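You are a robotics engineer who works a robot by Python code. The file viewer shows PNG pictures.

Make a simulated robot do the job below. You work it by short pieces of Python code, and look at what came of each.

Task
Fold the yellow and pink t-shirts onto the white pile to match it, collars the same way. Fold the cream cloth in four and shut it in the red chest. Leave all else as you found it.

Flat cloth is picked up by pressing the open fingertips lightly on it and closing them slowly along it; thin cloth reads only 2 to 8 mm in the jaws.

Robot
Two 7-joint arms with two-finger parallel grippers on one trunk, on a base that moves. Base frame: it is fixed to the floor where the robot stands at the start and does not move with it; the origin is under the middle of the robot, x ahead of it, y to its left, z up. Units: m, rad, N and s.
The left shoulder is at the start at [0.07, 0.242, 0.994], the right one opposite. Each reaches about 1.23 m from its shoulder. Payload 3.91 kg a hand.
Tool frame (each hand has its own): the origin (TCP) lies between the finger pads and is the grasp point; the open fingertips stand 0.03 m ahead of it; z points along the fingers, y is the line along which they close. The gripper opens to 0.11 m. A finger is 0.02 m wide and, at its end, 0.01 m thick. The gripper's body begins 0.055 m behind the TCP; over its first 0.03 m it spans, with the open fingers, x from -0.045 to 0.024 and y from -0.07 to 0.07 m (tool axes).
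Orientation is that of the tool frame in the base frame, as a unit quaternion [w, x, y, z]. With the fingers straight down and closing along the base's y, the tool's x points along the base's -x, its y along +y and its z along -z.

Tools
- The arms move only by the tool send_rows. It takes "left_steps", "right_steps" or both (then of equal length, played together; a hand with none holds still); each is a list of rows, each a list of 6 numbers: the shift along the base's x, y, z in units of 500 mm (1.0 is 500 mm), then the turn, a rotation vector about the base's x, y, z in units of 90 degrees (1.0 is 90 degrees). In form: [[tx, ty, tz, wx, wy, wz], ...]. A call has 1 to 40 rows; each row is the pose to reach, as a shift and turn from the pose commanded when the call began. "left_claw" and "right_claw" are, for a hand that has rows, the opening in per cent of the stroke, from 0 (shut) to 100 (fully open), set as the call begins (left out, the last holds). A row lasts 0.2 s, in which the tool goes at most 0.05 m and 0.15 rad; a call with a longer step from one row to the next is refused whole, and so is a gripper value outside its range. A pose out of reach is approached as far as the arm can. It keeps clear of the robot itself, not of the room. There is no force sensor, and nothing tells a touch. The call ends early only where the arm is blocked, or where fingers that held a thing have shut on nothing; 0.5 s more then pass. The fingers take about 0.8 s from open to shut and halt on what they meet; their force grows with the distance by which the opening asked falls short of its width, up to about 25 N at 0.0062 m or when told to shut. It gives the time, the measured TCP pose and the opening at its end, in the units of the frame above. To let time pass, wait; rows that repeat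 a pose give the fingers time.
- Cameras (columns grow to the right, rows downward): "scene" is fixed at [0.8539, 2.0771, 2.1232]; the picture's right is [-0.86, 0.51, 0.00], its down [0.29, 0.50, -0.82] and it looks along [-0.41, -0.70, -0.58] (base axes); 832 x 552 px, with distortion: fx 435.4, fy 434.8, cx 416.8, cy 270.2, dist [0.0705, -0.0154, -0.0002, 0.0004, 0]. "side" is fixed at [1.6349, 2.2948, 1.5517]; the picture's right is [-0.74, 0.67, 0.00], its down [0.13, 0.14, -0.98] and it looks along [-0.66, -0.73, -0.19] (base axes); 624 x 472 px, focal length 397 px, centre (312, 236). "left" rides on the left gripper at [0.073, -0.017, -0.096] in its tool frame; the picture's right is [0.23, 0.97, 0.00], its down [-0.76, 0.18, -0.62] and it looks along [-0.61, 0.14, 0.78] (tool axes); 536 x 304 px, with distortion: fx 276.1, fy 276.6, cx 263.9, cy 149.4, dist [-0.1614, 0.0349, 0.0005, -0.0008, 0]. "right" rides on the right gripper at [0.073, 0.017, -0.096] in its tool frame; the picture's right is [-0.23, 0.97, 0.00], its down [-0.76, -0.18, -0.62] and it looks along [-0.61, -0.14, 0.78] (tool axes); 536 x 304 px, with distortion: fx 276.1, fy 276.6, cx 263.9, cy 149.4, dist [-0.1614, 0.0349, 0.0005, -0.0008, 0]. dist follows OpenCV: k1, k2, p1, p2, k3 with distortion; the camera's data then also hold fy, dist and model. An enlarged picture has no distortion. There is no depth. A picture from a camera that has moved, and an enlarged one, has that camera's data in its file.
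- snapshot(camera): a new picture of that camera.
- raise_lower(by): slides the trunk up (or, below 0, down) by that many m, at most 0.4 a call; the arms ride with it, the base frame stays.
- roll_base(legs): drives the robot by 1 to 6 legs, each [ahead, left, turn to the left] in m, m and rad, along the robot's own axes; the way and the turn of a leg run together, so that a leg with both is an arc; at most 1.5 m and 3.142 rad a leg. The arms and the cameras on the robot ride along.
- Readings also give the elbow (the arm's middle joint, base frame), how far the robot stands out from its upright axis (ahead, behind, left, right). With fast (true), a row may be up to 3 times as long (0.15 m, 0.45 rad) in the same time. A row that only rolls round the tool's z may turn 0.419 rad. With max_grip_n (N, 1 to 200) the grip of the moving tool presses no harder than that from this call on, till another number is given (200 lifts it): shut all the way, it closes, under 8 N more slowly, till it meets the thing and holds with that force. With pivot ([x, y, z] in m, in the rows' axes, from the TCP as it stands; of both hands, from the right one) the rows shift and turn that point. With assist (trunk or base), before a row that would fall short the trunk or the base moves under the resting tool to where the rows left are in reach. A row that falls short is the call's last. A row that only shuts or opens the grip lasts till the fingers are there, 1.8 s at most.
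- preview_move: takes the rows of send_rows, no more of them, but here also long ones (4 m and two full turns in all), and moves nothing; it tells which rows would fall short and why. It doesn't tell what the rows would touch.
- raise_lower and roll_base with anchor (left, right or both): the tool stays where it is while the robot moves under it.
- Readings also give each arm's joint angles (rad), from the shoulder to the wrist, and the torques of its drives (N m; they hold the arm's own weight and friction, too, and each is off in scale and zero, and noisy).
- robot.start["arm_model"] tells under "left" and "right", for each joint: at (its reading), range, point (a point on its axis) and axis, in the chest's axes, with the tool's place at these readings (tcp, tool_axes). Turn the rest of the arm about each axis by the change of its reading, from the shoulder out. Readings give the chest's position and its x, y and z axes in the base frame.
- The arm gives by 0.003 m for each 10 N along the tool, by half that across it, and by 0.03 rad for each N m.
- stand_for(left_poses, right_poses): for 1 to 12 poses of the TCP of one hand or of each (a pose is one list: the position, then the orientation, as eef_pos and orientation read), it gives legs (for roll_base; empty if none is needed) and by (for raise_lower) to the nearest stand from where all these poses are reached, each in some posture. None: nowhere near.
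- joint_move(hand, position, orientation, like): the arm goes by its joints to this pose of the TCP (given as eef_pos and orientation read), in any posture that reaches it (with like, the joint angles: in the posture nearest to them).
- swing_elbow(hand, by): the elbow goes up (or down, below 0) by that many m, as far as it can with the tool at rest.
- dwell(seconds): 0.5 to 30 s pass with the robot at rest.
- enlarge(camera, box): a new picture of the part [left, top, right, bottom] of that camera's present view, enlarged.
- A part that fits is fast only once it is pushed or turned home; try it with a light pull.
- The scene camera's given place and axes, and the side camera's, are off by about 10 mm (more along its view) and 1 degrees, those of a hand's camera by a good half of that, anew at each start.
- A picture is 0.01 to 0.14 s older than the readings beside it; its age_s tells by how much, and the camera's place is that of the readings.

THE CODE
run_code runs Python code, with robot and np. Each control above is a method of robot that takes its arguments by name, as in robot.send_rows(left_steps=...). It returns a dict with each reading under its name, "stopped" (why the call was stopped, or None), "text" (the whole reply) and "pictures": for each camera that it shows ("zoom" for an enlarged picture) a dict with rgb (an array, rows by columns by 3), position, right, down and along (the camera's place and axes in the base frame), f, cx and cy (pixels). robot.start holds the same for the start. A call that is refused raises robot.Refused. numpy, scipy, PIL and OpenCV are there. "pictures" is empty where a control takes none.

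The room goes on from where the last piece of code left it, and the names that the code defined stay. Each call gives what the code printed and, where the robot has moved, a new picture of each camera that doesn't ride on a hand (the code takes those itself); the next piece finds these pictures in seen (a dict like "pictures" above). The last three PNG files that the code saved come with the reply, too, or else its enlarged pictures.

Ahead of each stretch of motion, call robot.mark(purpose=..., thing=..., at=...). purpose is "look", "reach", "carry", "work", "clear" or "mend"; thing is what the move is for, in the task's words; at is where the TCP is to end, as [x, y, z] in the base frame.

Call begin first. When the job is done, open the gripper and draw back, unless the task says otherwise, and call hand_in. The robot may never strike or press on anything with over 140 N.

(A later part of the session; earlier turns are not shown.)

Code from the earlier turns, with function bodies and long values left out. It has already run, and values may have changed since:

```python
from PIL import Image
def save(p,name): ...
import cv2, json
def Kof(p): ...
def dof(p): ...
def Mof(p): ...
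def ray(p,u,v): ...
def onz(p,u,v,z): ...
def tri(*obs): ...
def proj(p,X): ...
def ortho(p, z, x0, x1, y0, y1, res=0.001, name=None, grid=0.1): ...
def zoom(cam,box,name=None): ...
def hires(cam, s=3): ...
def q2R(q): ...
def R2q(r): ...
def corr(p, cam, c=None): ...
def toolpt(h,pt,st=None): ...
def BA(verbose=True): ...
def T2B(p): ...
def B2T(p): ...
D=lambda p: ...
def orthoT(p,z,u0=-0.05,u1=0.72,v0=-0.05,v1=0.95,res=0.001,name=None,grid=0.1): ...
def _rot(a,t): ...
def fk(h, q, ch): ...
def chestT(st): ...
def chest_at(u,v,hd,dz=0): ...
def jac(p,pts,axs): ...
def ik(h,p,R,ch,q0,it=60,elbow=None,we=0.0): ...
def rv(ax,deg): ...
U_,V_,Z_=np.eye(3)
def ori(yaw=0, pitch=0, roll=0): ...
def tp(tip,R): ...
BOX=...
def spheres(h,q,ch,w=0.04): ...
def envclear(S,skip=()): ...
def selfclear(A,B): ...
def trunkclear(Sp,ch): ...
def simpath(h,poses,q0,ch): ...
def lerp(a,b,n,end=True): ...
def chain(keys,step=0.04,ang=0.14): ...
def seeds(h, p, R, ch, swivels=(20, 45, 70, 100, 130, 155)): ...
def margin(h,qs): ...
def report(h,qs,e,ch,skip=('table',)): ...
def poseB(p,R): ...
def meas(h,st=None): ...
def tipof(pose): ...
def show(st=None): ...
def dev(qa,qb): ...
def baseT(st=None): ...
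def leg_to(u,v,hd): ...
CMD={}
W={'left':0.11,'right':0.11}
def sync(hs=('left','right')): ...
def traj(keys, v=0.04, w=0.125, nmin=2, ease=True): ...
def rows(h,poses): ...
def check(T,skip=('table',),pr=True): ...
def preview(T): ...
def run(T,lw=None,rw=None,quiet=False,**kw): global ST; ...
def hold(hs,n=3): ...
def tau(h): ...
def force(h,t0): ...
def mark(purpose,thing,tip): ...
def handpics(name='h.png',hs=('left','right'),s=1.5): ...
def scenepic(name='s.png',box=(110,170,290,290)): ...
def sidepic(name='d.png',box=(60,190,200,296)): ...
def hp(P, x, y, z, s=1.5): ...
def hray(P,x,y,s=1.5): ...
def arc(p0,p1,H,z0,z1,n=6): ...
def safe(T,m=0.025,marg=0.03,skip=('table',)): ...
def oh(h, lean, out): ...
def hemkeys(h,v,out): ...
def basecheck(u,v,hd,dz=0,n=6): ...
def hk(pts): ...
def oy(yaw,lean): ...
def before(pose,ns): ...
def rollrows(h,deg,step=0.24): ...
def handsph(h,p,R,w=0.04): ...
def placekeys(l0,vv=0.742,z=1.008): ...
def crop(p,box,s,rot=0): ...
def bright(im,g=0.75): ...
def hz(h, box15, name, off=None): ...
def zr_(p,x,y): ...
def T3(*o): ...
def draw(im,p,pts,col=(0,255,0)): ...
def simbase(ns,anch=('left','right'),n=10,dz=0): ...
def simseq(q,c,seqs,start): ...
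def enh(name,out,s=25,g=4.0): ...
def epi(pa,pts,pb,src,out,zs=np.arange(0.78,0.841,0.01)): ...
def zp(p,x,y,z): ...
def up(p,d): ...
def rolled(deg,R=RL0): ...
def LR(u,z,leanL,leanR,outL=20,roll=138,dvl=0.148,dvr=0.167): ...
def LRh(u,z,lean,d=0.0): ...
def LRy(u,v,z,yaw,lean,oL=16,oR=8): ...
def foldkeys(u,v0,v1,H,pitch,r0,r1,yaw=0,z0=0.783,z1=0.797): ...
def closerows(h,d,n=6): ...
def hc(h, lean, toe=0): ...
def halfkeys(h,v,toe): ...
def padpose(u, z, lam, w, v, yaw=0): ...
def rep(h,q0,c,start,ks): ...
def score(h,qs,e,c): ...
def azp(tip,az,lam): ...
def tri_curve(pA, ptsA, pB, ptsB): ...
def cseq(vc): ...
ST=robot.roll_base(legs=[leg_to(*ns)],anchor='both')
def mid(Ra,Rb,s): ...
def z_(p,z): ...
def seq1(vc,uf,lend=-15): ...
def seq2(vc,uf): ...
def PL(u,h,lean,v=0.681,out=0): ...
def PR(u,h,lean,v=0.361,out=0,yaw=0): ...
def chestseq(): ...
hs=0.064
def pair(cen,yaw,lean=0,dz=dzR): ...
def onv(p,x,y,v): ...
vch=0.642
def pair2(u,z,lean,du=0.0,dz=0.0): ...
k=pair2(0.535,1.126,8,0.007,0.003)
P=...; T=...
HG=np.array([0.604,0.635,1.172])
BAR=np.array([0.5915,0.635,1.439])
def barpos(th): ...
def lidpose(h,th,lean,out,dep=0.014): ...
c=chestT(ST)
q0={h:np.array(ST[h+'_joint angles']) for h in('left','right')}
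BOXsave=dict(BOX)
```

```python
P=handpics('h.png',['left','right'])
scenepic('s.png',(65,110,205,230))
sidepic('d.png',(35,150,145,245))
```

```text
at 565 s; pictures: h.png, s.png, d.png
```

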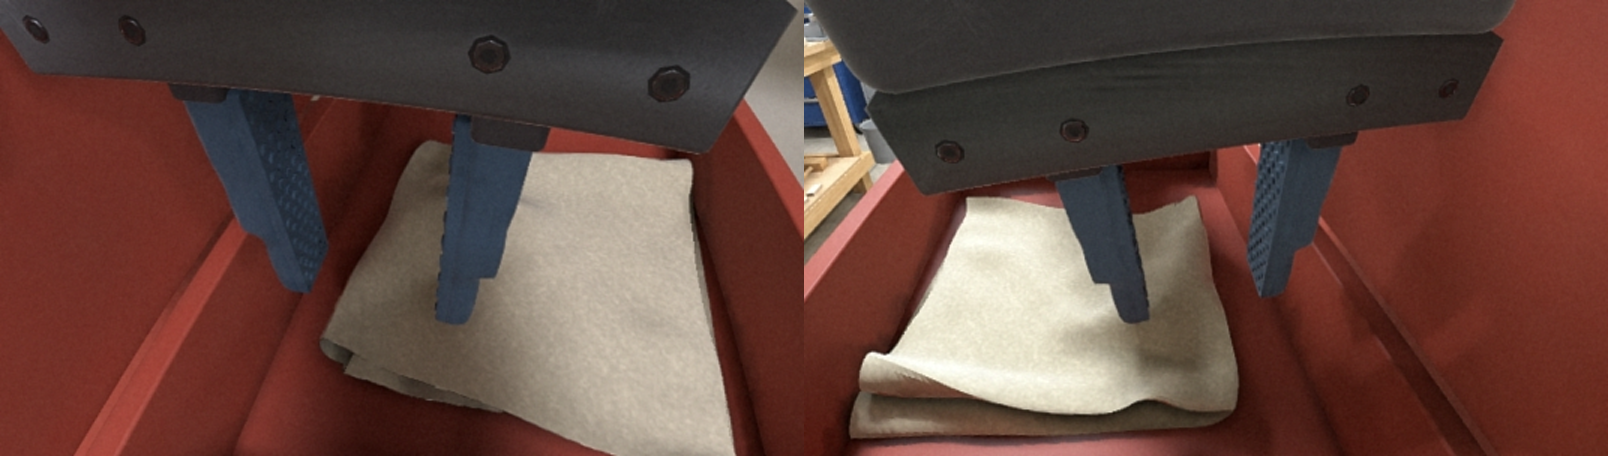

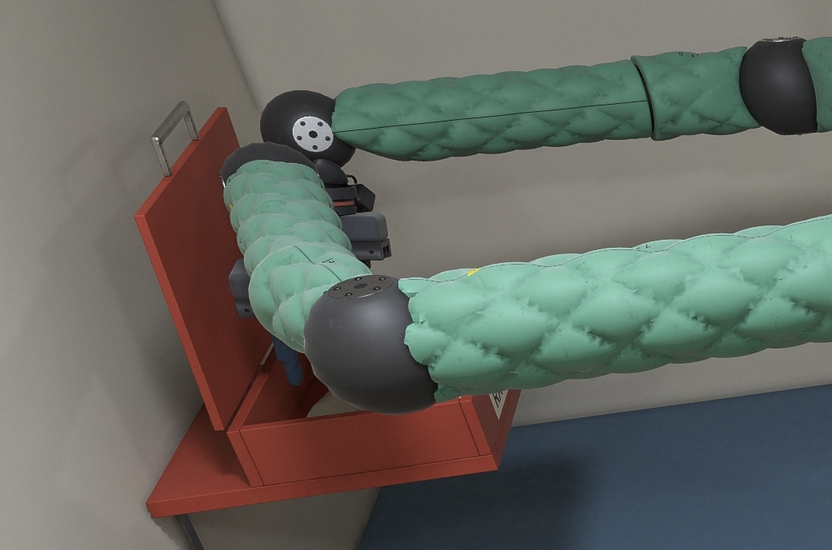

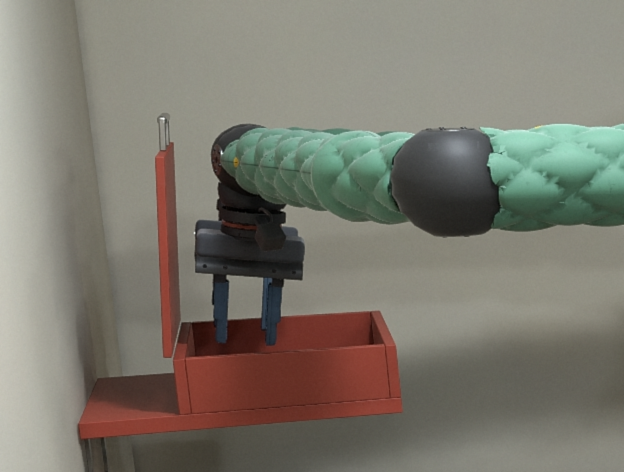

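```python
L0,OUT=25,25
kl=[tp((0.505,0.71,1.25),oh('left',14,7)), tp((0.485,0.685,1.42),oh('left',24,18)), lidpose('left',0,L0,OUT,dep=-0.04)]
kr=[tp((0.505,0.572,1.25),oh('right',14,15)), tp((0.34,0.48,1.29),oh('right',15,15)), tp((0.17,0.43,1.24),oh('right',15,10))]
T=traj({'left':kl,'right':kr},v=0.04)
print(safe(T,m=0.005))
Q=check(T,pr=False); ch=chestT(ST)
for i,(a,b) in enumerate(zip(Q['left'],Q['right'])):
    ca=envclear(spheres('left',a,ch,0.04),skip=('table',)); cb=envclear(spheres('right',b,ch,0.04),skip=('table',))
    ka=min(ca,key=ca.get); kb=min(cb,key=cb.get)
    tl=tipof(T['left'][i]); 
    print(i,np.round(tl,3),ka,'%.3f'%ca[ka],'|',np.round(tipof(T['right'][i]),3),kb,'%.3f'%cb[kb],'apart %.3f'%selfclear(spheres('left',a,ch,0.04),spheres('right',b,ch,0.04)), 'far finger',np.round(tl+0.03*T['left'][i][1][:,1],3))
sv={k:BOX.pop(k) for k in ('lid','lid2')}
arc=[lidpose('left',th,L0+th,OUT,dep=0.016) for th in np.linspace(0,86.2,9)]
simseq({'left':Q['left'][-1],'right':Q['right'][-1]},ch,{'left':arc},{'left':T['left'][-1]})
BOX.update(sv)
```

```text
left 14 rows err 0.000 marg 0.53 j6 lid2 0.021 lid 0.034 trunk 0.27 elbow v 1.19..1.23 z 1.40..1.50 q [ 1.76  0.54 -1.38  1.35  1.42 -1.33 -0.42] handtable 0.449
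right 14 rows err 0.000 marg 0.50 j4 lid2 0.014 lid 0.027 trunk 0.24 elbow v 0.18..0.39 z 1.36..1.38 q [ 1.42  1.05 -1.28  2.01  1.59 -1.43 -1.06] handtable 0.451
arms apart 0.060 at row 0
True
0 [0.525 0.708 1.19 ] lid2 0.021 | [0.531 0.578 1.194] lid2 0.014 apart 0.060 far finger [0.555 0.708 1.195]
1 [0.514 0.71  1.22 ] lid2 0.037 | [0.52  0.576 1.228] lid2 0.029 apart 0.067 far finger [0.543 0.71  1.226]
2 [0.504 0.71  1.254] lid2 0.050 | [0.503 0.571 1.252] lid2 0.050 apart 0.074 far finger [0.533 0.71  1.261]
3 [0.498 0.707 1.29 ] lid2 0.060 | [0.478 0.56  1.264] lid2 0.075 apart 0.089 far finger [0.527 0.707 1.298]
4 [0.492 0.703 1.328] lid2 0.068 | [0.448 0.542 1.275] lid2 0.106 apart 0.112 far finger [0.521 0.703 1.338]
5 [0.488 0.698 1.365] lid2 0.079 | [0.413 0.52  1.283] lid2 0.141 apart 0.145 far finger [0.516 0.697 1.375]
6 [0.486 0.691 1.396] lid2 0.088 | [0.377 0.498 1.288] cfront 0.159 apart 0.179 far finger [0.513 0.691 1.407]
7 [0.485 0.685 1.419] lid2 0.096 | [0.343 0.481 1.29 ] cfront 0.172 apart 0.211 far finger [0.512 0.685 1.431]
8 [0.489 0.68  1.434] lid2 0.099 | [0.309 0.468 1.288] rwall 0.159 apart 0.238 far finger [0.517 0.68  1.447]
9 [0.502 0.674 1.449] lid2 0.096 | [0.275 0.457 1.282] rwall 0.145 apart 0.273 far finger [0.53  0.674 1.461]
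10 [0.522 0.667 1.46 ] lid2 0.089 | [0.241 0.446 1.271] rwall 0.133 apart 0.315 far finger [0.549 0.667 1.473]
11 [0.547 0.66  1.469] lid2 0.083 | [0.206 0.437 1.257] rwall 0.124 apart 0.335 far finger [0.575 0.66  1.481]
12 [0.567 0.654 1.471] lid2 0.079 | [0.181 0.432 1.245] rwall 0.119 apart 0.335 far finger [0.595 0.654 1.484]
13 [0.576 0.652 1.472] lid2 0.077 | [0.17 0.43 1.24] rwall 0.117 apart 0.335 far finger [0.603 0.652 1.485]
   left err 0.000 marg 0.33 j6 cfront 0.048 shelf 0.052 trunk 0.26 elbow v 1.14..1.22 z 1.34..1.50 q [ 1.48  0.45 -2.06  1.94 -0.61 -1.68  0.28]
   apart 0.241
at 565 s; pictures: scene, side
```

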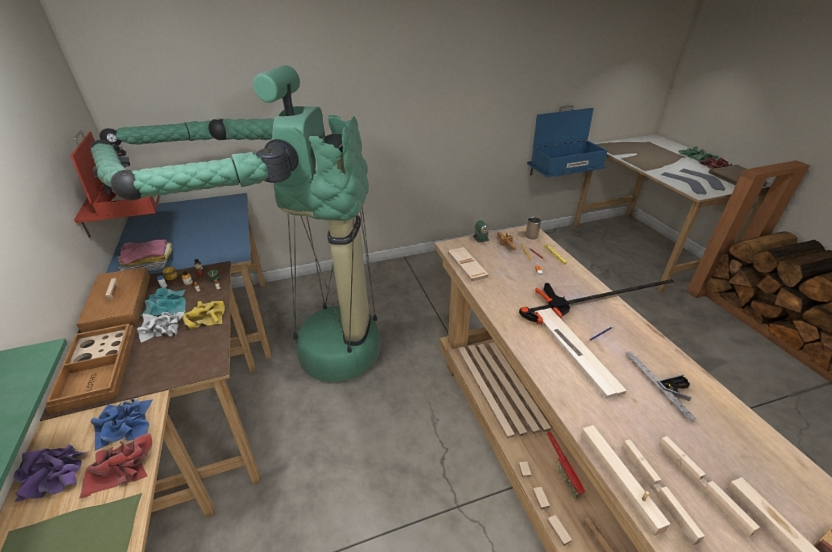

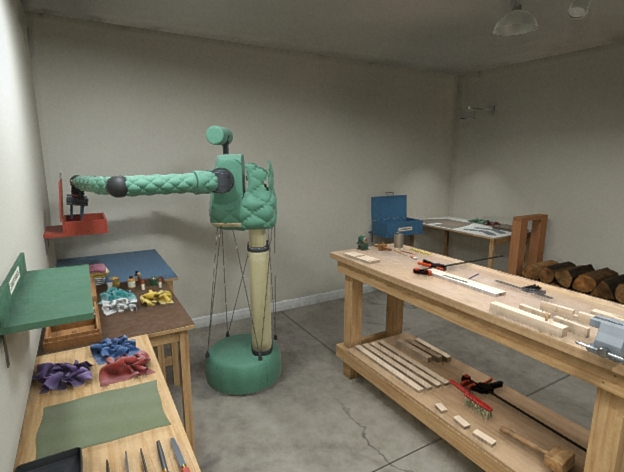

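```python
kr=[tp((0.505,0.572,1.25),oh('right',14,15)), tp((0.35,0.485,1.29),oh('right',15,15)), tp((0.20,0.44,1.25),oh('right',15,12))]
T=traj({'left':kl,'right':kr},v=0.04)
if safe(T,m=0.005):
    mark('reach','lid of the red chest',BAR)
    run(T)
    P=handpics('h.png',['left'])
    sidepic('d.png',(35,135,145,245))
    scenepic('s.png',(50,90,190,220))
```

```text
left 13 rows err 0.000 marg 0.53 j6 lid2 0.021 lid 0.034 trunk 0.27 elbow v 1.19..1.23 z 1.40..1.50 q [ 1.76  0.54 -1.38  1.35  1.42 -1.33 -0.42] handtable 0.449
right 13 rows err 0.000 marg 0.54 j6 lid2 0.015 lid 0.027 trunk 0.24 elbow v 0.19..0.39 z 1.36..1.38 q [ 1.43  0.99 -1.27  1.95  1.62 -1.43 -1.07] handtable 0.451
arms apart 0.060 at row 0
t 569.1 stopped None
  left tip [0.5758 0.6518 1.4725] z [ 0.38 -0.42 -0.82] w 0.0403 elbow [0.3  1.19 1.5 ] q [1.765, 0.543, -1.375, 1.349, 1.421, -1.332, -0.424]
  right tip [0.1992 0.4393 1.2509] z [ 0.26  0.21 -0.94] w 0.0398 elbow [-0.31  0.19  1.36] q [1.422, 0.986, -1.255, 1.946, 1.611, -1.442, -1.068]
   dev left [-0.5 -0.2  0.7] mm 0.006 rad w 0.0403
   dev right [-0.9 -0.8  0.9] mm 0.005 rad w 0.0398
at 569 s; pictures: scene, side, h.png, d.png, s.png
```

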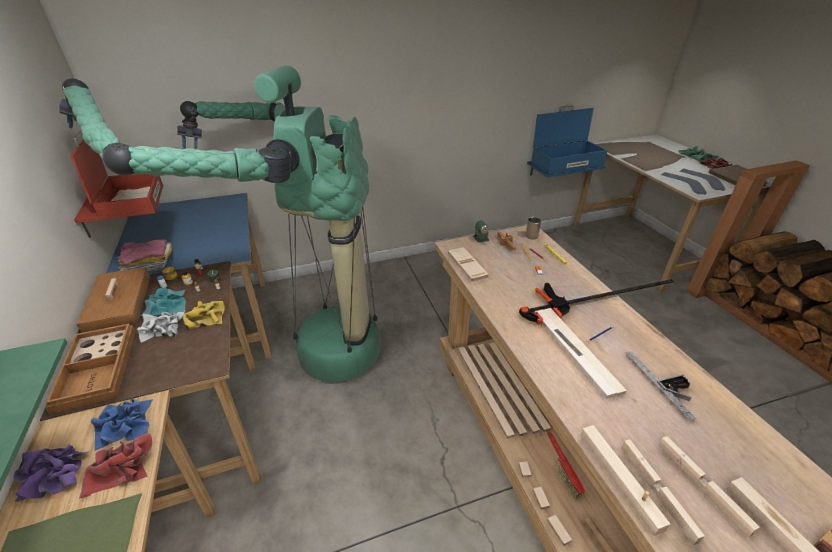

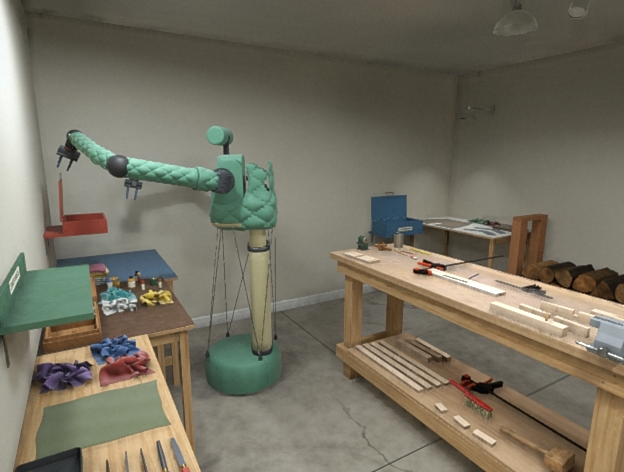

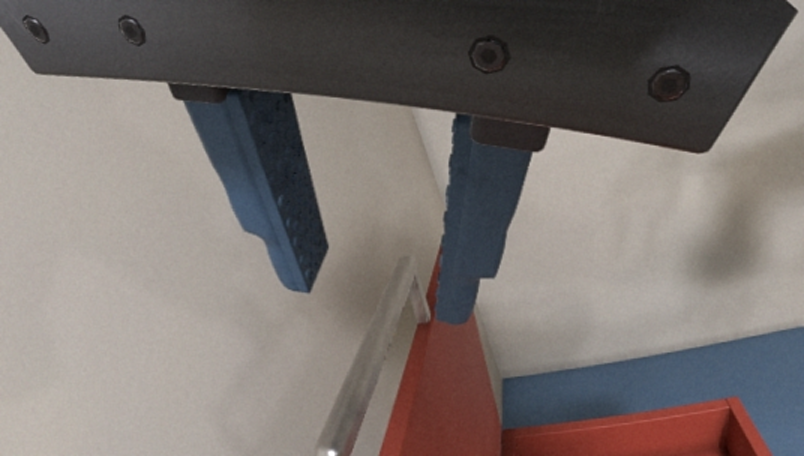

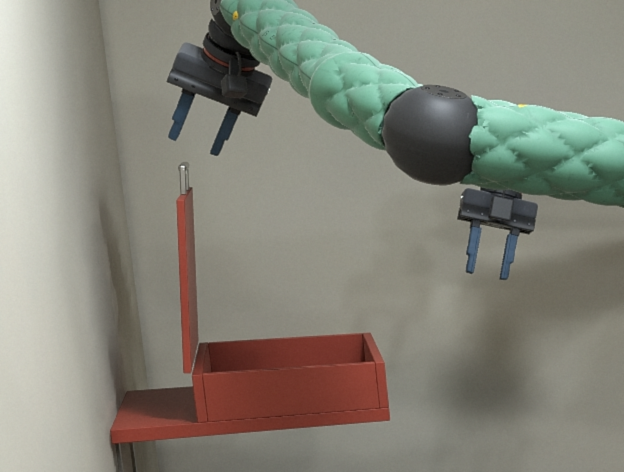

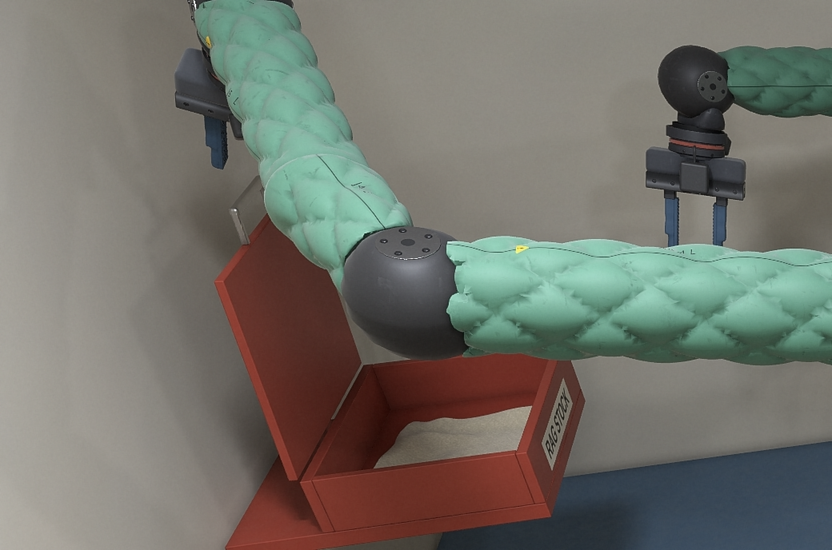

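```python
def ov(P,lines,name,s=2.5):
    h=list(P)[0]; im=cv2.resize(P[h]['rgb'][::-1,::-1],None,fx=s,fy=s,interpolation=cv2.INTER_CUBIC).copy()
    for a,b in lines:
        pts=np.linspace(np.array(a,float),np.array(b,float),20); q=proj(P[h],T2B(pts)); q=np.stack([(535-q[:,0]+.5)*s-.5,(303-q[:,1]+.5)*s-.5],1)
        cv2.polylines(im,[q.round().astype(np.int32)],False,(255,255,0),1)
    Image.fromarray(im).save(name)
ov(P,[((0.5915,0.579,1.439),(0.5915,0.691,1.439)),((0.5915,0.584,1.439),(0.594,0.584,1.402)),((0.373,0.467,1.171),(0.603,0.467,1.171)),((0.373,0.467,1.171),(0.373,0.6,1.171)),((0.589,0.467,1.401),(0.589,0.7,1.401))],'h.png')
print(hp(P,408,263,1.439),hp(P,333,448,1.439))
```

```text
[0.5919 0.5763 1.439 ] [0.5925 0.6889 1.439 ]
at 569 s; pictures: h.png
```

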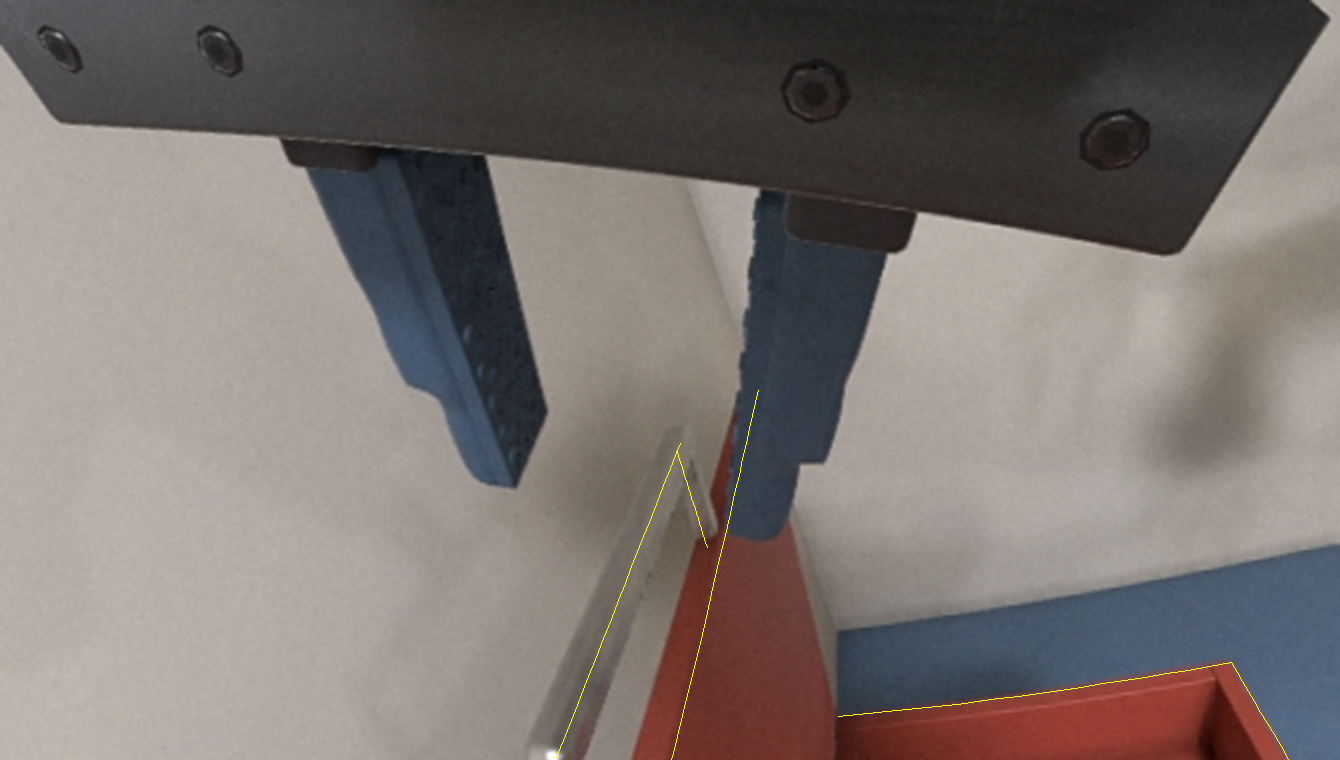

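```python
sv={k:BOX.pop(k) for k in ('lid','lid2')}
DEP=0.016
g=lidpose('left',0,L0,OUT,dep=DEP); g=(g[0]+np.array([0.0005,0,0]),g[1])
T=traj({'left':[g]},v=0.025)
if safe(T,m=0.01):
    mark('reach','handle of the red chest\'s lid',BAR)
    if run(T,quiet=True):
        t0=tau('left')
        run({'left':[g]},lw=0.0,max_grip_n=10)
        print(force('left',t0))
    P=handpics('h.png',['left'])
    sidepic('d.png',(35,135,145,245))
```

```text
left 5 rows err 0.000 marg 0.68 j6 bwall 0.079 cback 0.286 trunk 0.27 elbow v 1.17..1.19 z 1.48..1.49 q [ 1.72  0.5  -1.39  1.29  1.4  -1.28 -0.45] handtable 0.668
arms apart 0.335 at row 0
   dev left [-1.1 -1.2  0.7] mm 0.006 rad w 0.0403
t 573.0 stopped None
  left tip [0.597  0.6274 1.4267] z [ 0.38 -0.42 -0.83] w 0.013 elbow [0.3  1.17 1.48] q [1.723, 0.503, -1.398, 1.283, 1.405, -1.276, -0.449]
  right tip [0.1987 0.4398 1.2508] z [ 0.25  0.21 -0.94] w 0.0398 elbow [-0.31  0.19  1.37] q [1.436, 0.988, -1.272, 1.948, 1.616, -1.433, -1.068]
   dev left [-0.9 -0.9  1. ] mm 0.010 rad w 0.013
[-0.6389 -0.4927  2.5673]
at 573 s; pictures: scene, side, h.png, d.png
```

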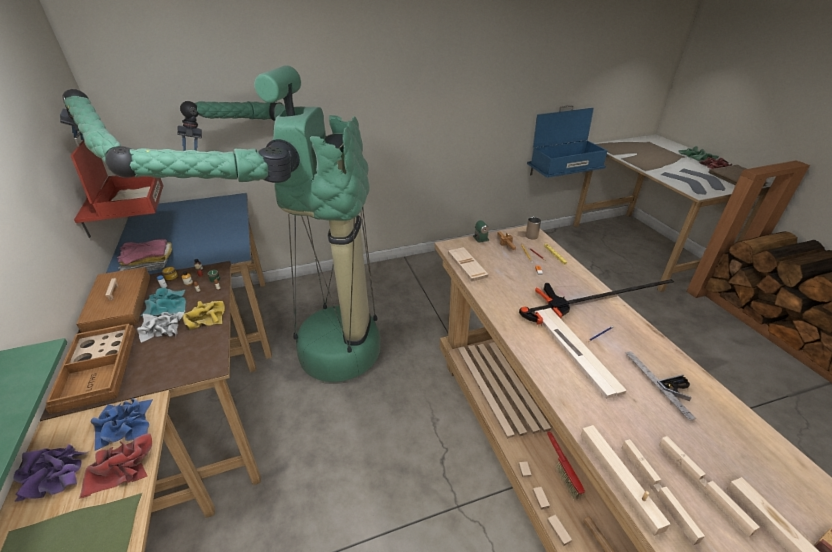

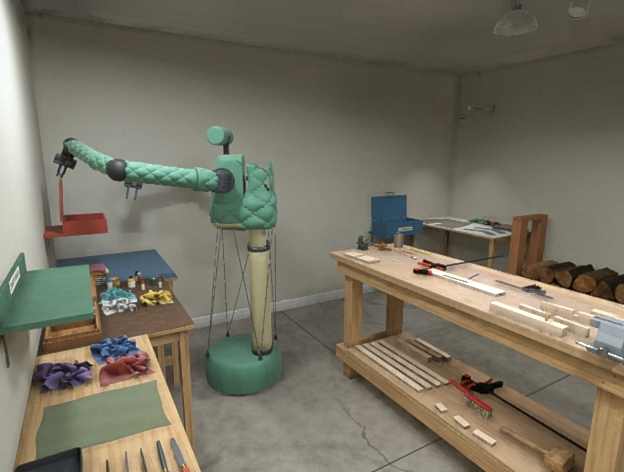

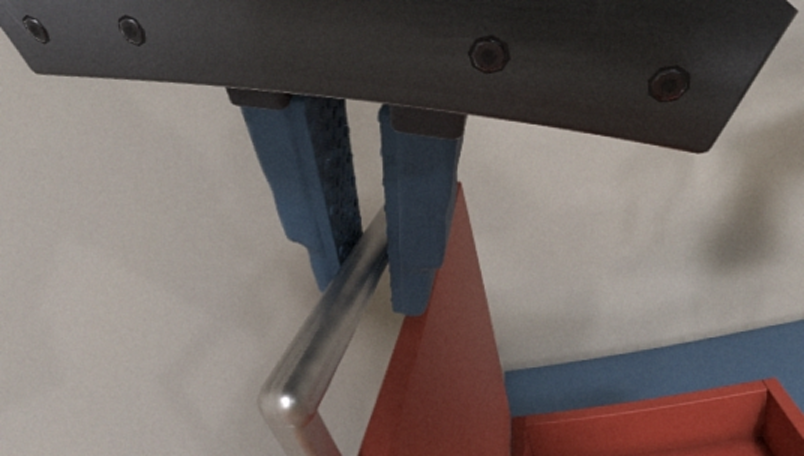

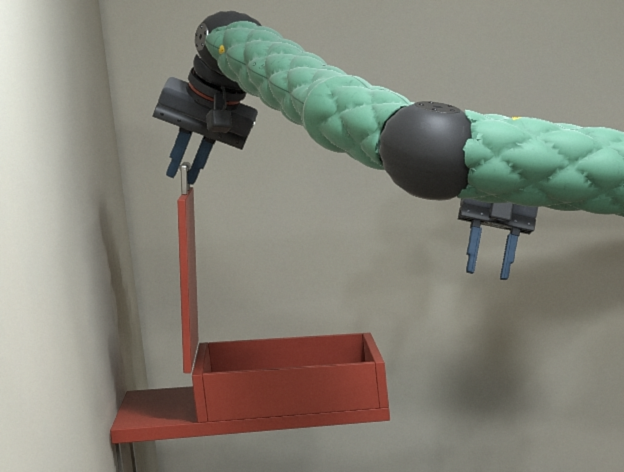

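```python
def arcpose(th):
    p=lidpose('left',th,L0+th,OUT,dep=DEP); return (p[0]+rv(V_,-th)@np.array([0.0005,0,0]),p[1])
ths=np.cumsum([1.5,3,4.5]+[5.5]*11+[4.5,3,1.5]); print(ths)
T={'left':[arcpose(t) for t in ths]}
if safe(T,m=0.02):
    mark('work','lid of the red chest',barpos(86.2))
    run(T)
    P=handpics('h.png',['left'])
    sidepic('d.png',(35,170,145,255))
    scenepic('s.png',(60,130,200,240))
```

```text
[ 1.5  4.5  9.  14.5 20.  25.5 31.  36.5 42.  47.5 53.  58.5 64.  69.5 74.  77.  78.5]
left 17 rows err 0.000 marg 0.39 j6 cfront 0.054 shelf 0.084 trunk 0.27 elbow v 1.17..1.23 z 1.36..1.48 q [ 1.53  0.5  -1.97  2.02 -0.45 -1.62  0.26] handtable 0.354
arms apart 0.180 at row 11
t 576.9 stopped None
  left tip [0.3527 0.629  1.2173] z [ 0.88 -0.42  0.21] w 0.0128 elbow [0.3  1.17 1.35] q [1.503, 0.506, -1.951, 2.019, -0.464, -1.616, 0.241]
  right tip [0.199  0.4402 1.2508] z [ 0.25  0.21 -0.94] w 0.0398 elbow [-0.31  0.19  1.37] q [1.433, 0.986, -1.271, 1.946, 1.614, -1.433, -1.068]
   dev left [-1.3  0.8  0.5] mm 0.002 rad w 0.0128
at 577 s; pictures: scene, side, h.png, d.png, s.png
```

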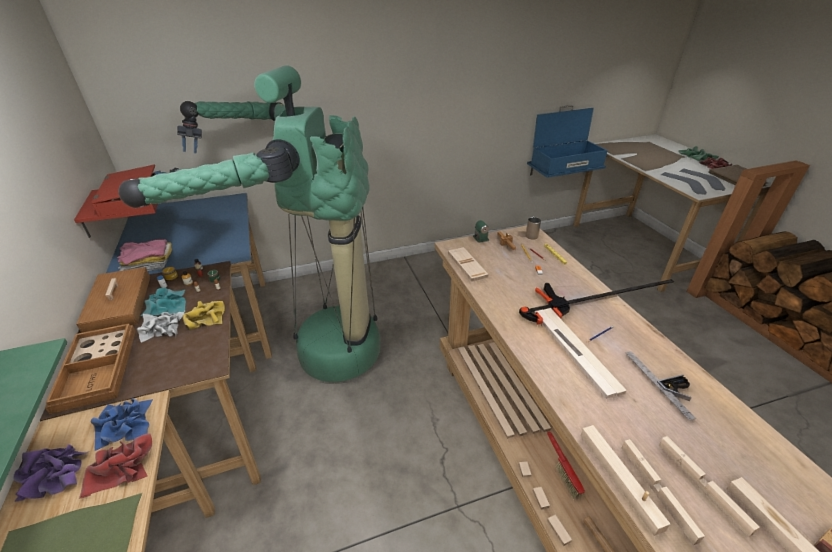

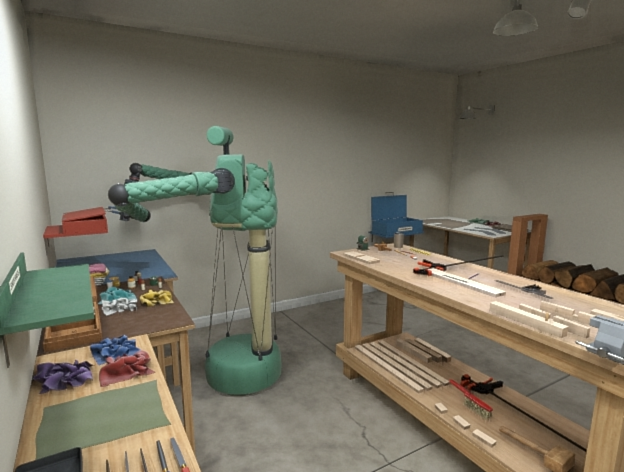

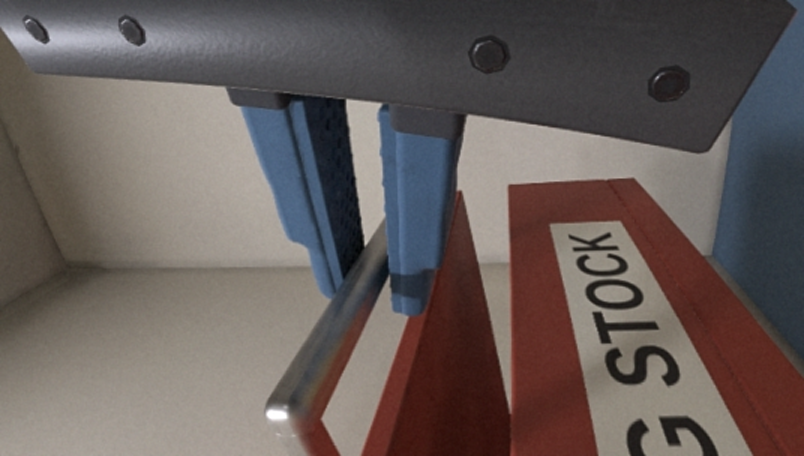

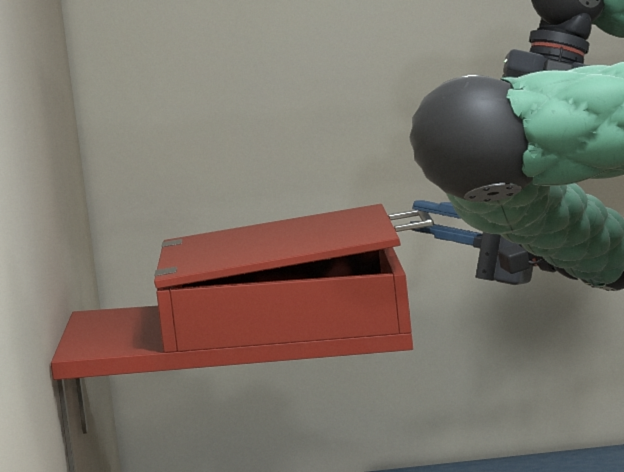

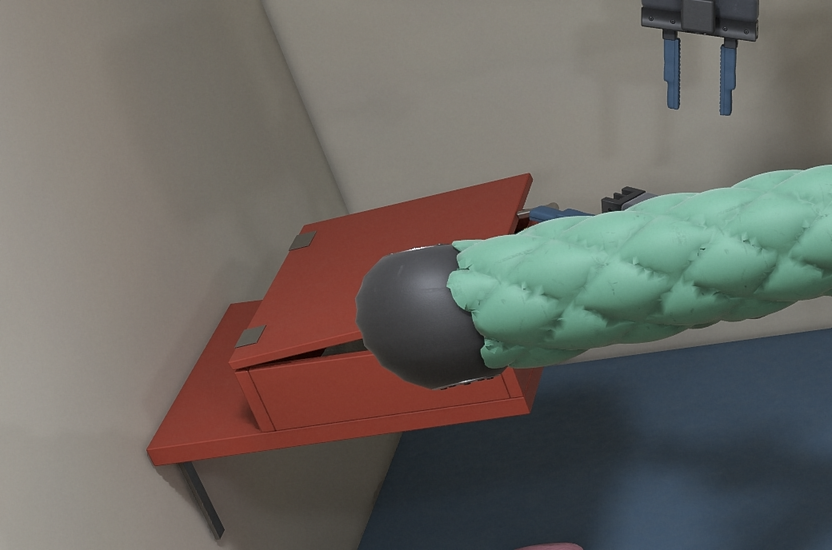

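```python
def hv(P,x,y,v):
    p,a,b=hray(P,x,y); q1=B2T(onz(p,a,b,1.0)); o=B2T(np.array(p['position'])); d=q1-o; return np.round(o+d*(v-o[1])/d[1],4)
a=hv(P,461,191,0.467); b=hv(P,510,185,0.467); c=hv(P,279,415,0.688)
print(a,b,c,barpos(78.5))
print(np.degrees(np.arctan2(a[2]-b[2],0.231)))
```

```text
[0.3795 0.467  1.2057] [0.3771 0.467  1.1722] [0.3473 0.688  1.2213] [0.3399 0.635  1.213 ]
8.251601855947365
at 577 s; pictures: none, as the robot has not moved
```

```python
ths=[79.7,81.7,83.7,85.3,86.4,87.1]
T={'left':[(arcpose(t)[0]+np.array([0.002*(i+1)/6,0,0]),arcpose(t)[1]) for i,t in enumerate(ths)]}
if safe(T,m=0.02):
    t0=tau('left')
    run(T)
    print(force('left',t0))
    P=handpics('h.png',['left'])
    sidepic('d.png',(45,190,125,250))
```

```text
left 6 rows err 0.000 marg 0.34 j6 cfront 0.048 shelf 0.053 trunk 0.27 elbow v 1.15..1.17 z 1.33..1.35 q [ 1.47  0.47 -2.03  1.94 -0.64 -1.66  0.26] handtable 0.301
arms apart 0.213 at row 0
t 578.6 stopped None
  left tip [0.3495 0.6288 1.1856] z [ 0.84 -0.42  0.35] w 0.013 elbow [0.3  1.15 1.34] q [1.466, 0.468, -2.037, 1.936, -0.653, -1.67, 0.258]
  right tip [0.1979 0.4404 1.2512] z [ 0.25  0.21 -0.94] w 0.0398 elbow [-0.31  0.19  1.37] q [1.431, 0.984, -1.272, 1.941, 1.613, -1.431, -1.072]
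   dev left [-2.6  0.5  6.2] mm 0.014 rad w 0.013
[-4.6111  0.9603 21.2343]
at 579 s; pictures: scene, side, h.png, d.png
```

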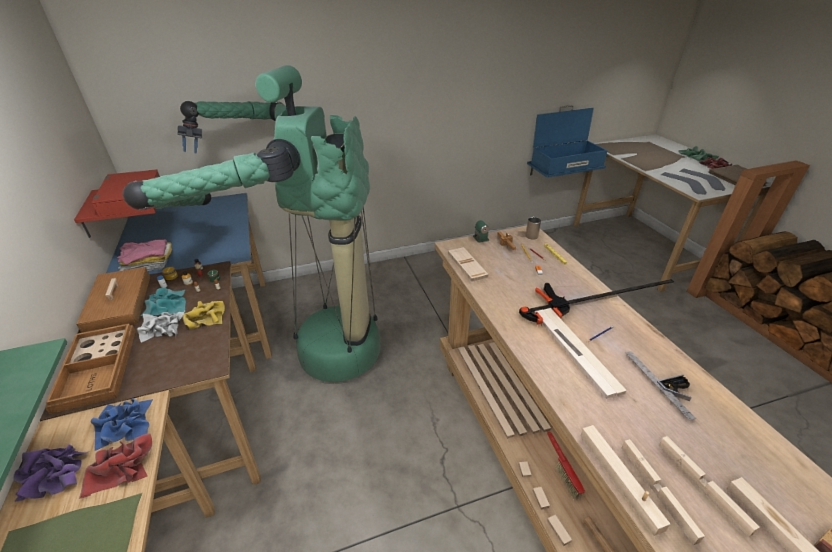

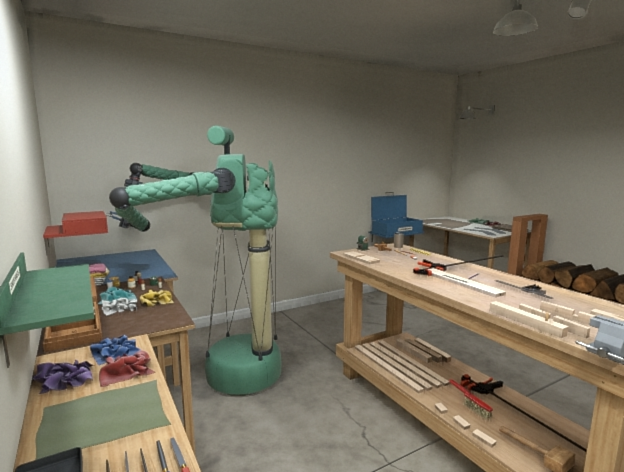

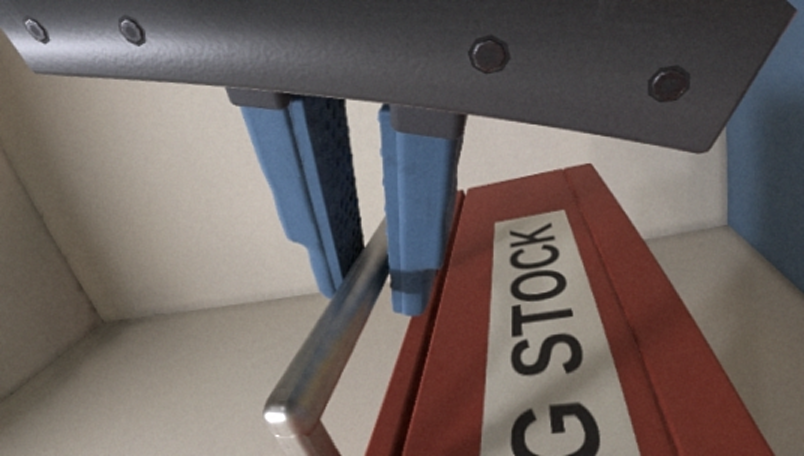

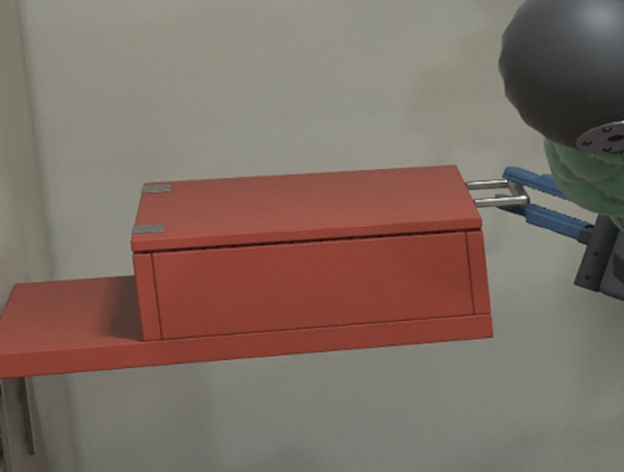

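```python
sidepic('d.png',(55,205,115,245))
scenepic('s.png',(80,175,160,228))
im=np.array(Image.open('d.png')); print(im.shape)
```

```text
(472, 624, 3)
at 579 s; pictures: d.png, s.png
```

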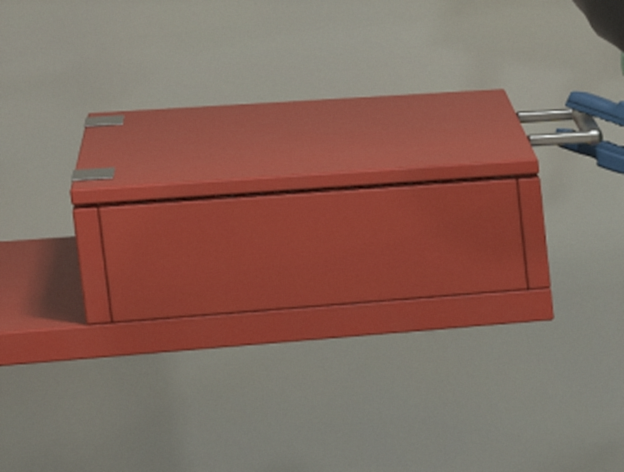

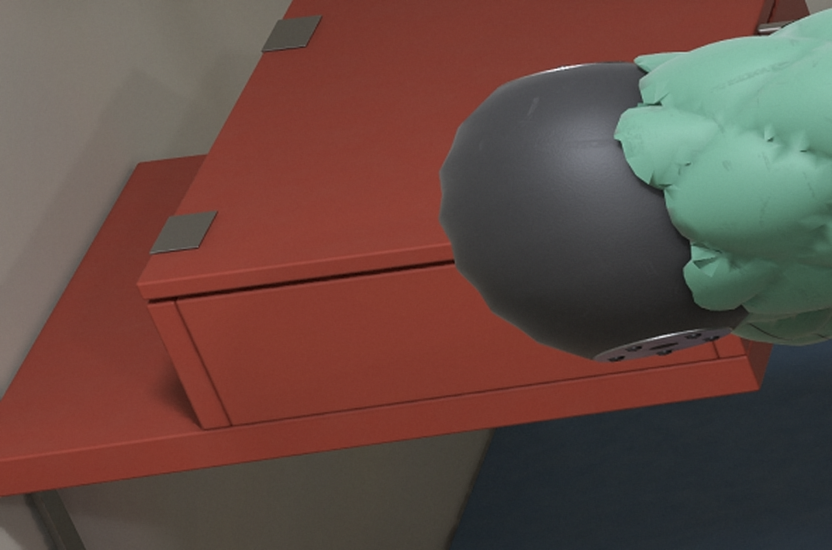

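```python
p,R=CMD['left']; p0=p+np.array([-0.002,0,0.005])
k1=(p0-0.05*R[:,2],R)
k2=tp((0.19,0.71,1.13),oh('left',95,25))
keep=CMD['left']; CMD['left']=(p0,R); T2=traj({'left':[k1,k2]},v=0.04); CMD['left']=keep
W['left']=0.06
if safe({'left':[(p0,R)]+T2['left']},m=0.015):
    mark('clear','lid of the red chest',(0.19,0.71,1.13))
    if run({'left':[(p0,R)]},lw=0.06,quiet=True):
        run(T2)
    P=handpics('h.png',['left','right'])
    sidepic('d.png',(35,185,155,295))
    scenepic('s.png',(100,220,190,280))
```

```text
left 8 rows err 0.000 marg 0.11 j6 cfront 0.051 shelf 0.057 trunk 0.20 elbow v 1.15..1.18 z 1.26..1.33 q [ 1.32  0.5  -2.02  2.29 -0.55 -1.9   0.21] handtable 0.282
arms apart 0.234 at row 0
   dev left [-0.6 -0.1  0.5] mm 0.006 rad w 0.0603
t 582.2 stopped None
  left tip [0.1894 0.7102 1.1306] z [ 0.9  -0.42  0.08] w 0.0603 elbow [0.27 1.21 1.21] q [1.173, 0.553, -1.871, 2.288, -0.649, -1.822, 0.077]
  right tip [0.1988 0.44   1.2509] z [ 0.25  0.21 -0.94] w 0.0398 elbow [-0.31  0.19  1.37] q [1.433, 0.984, -1.271, 1.943, 1.614, -1.433, -1.07]
   dev left [-0.6  0.2  0.7] mm 0.008 rad w 0.0603
at 582 s; pictures: scene, side, h.png, d.png, s.png
```

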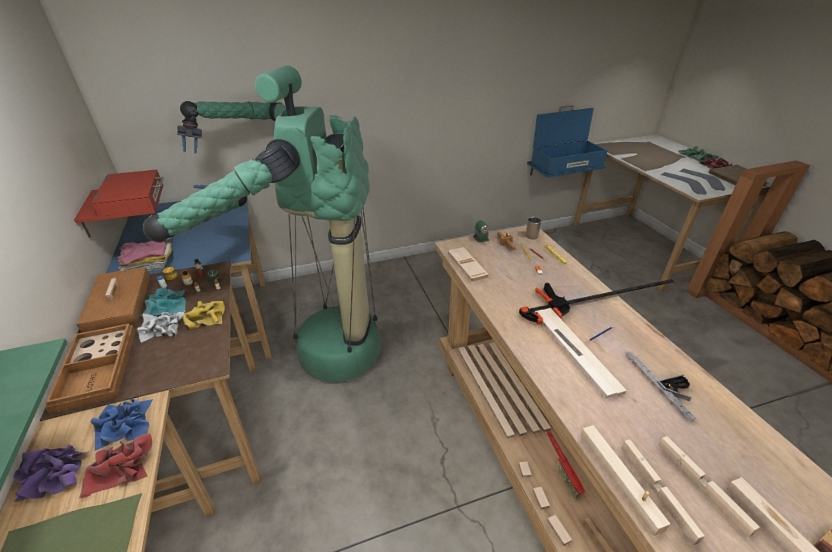

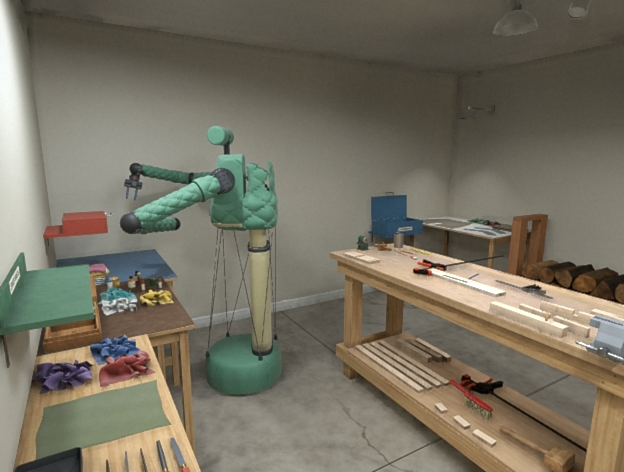

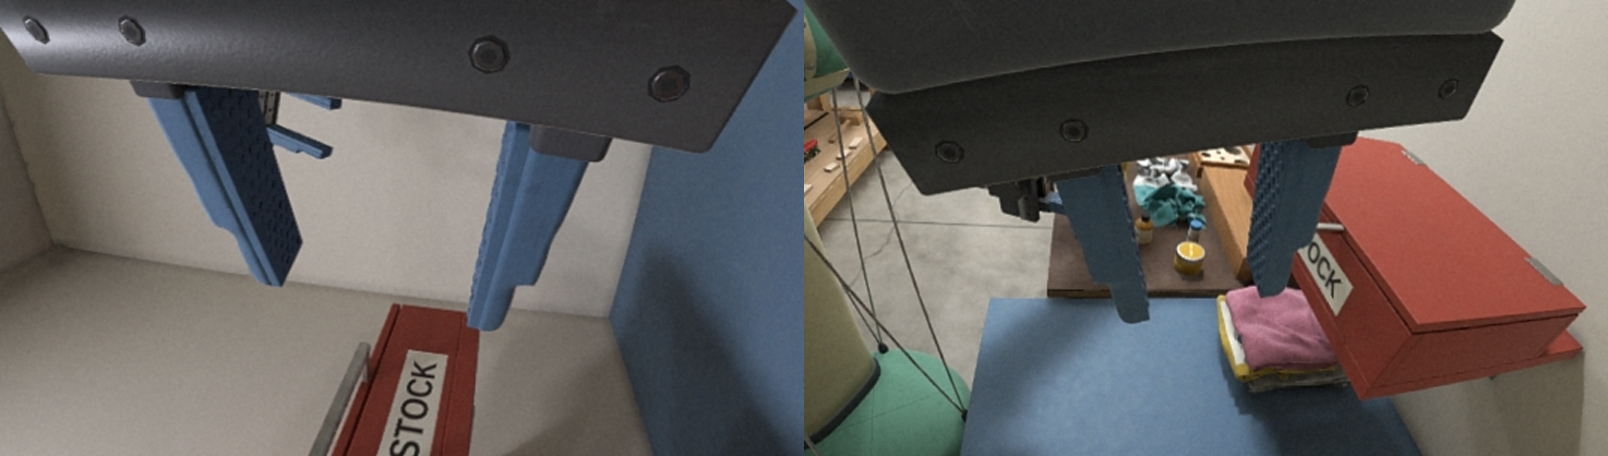

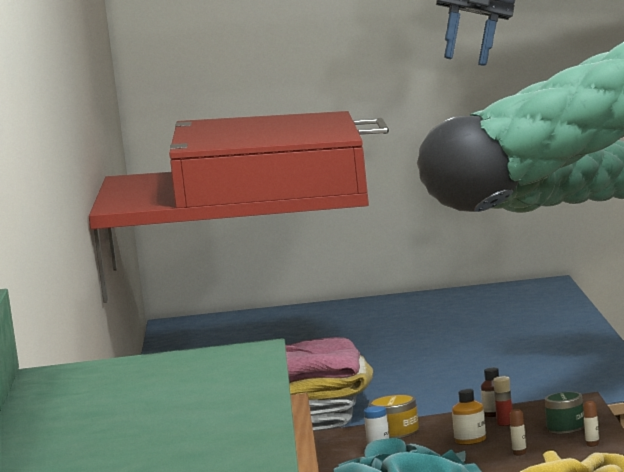

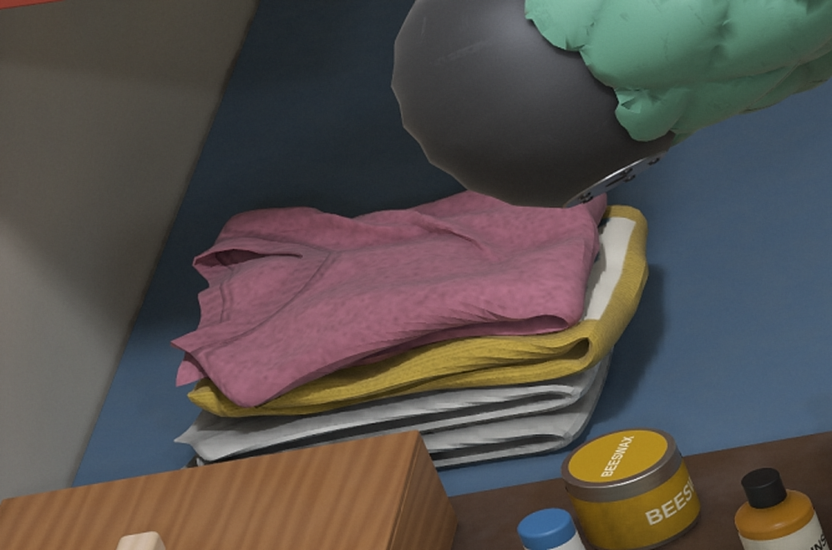

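```python
a=robot.start['pictures']['scene']['rgb']; b=robot.snapshot(camera='scene')['pictures']['scene']['rgb']
box=(0,110,300,520)
ca=a[box[1]:box[3],box[0]:box[2]]; cb=b[box[1]:box[3],box[0]:box[2]]
d=np.clip(np.abs(cv2.GaussianBlur(ca,(3,3),0).astype(int)-cv2.GaussianBlur(cb,(3,3),0).astype(int))*3,0,255).astype(np.uint8)
Image.fromarray(cv2.resize(np.hstack([ca,cb,d]),None,fx=1.9,fy=1.9,interpolation=cv2.INTER_CUBIC)).save('c.png')
d2=np.clip(np.abs(cv2.GaussianBlur(a,(3,3),0).astype(int)-cv2.GaussianBlur(b,(3,3),0).astype(int))*3,0,255).astype(np.uint8)
Image.fromarray(d2).save('e.png')
sidepic('d.png',(55,205,115,245))
```

```text
at 582 s; pictures: c.png, e.png, d.png
```

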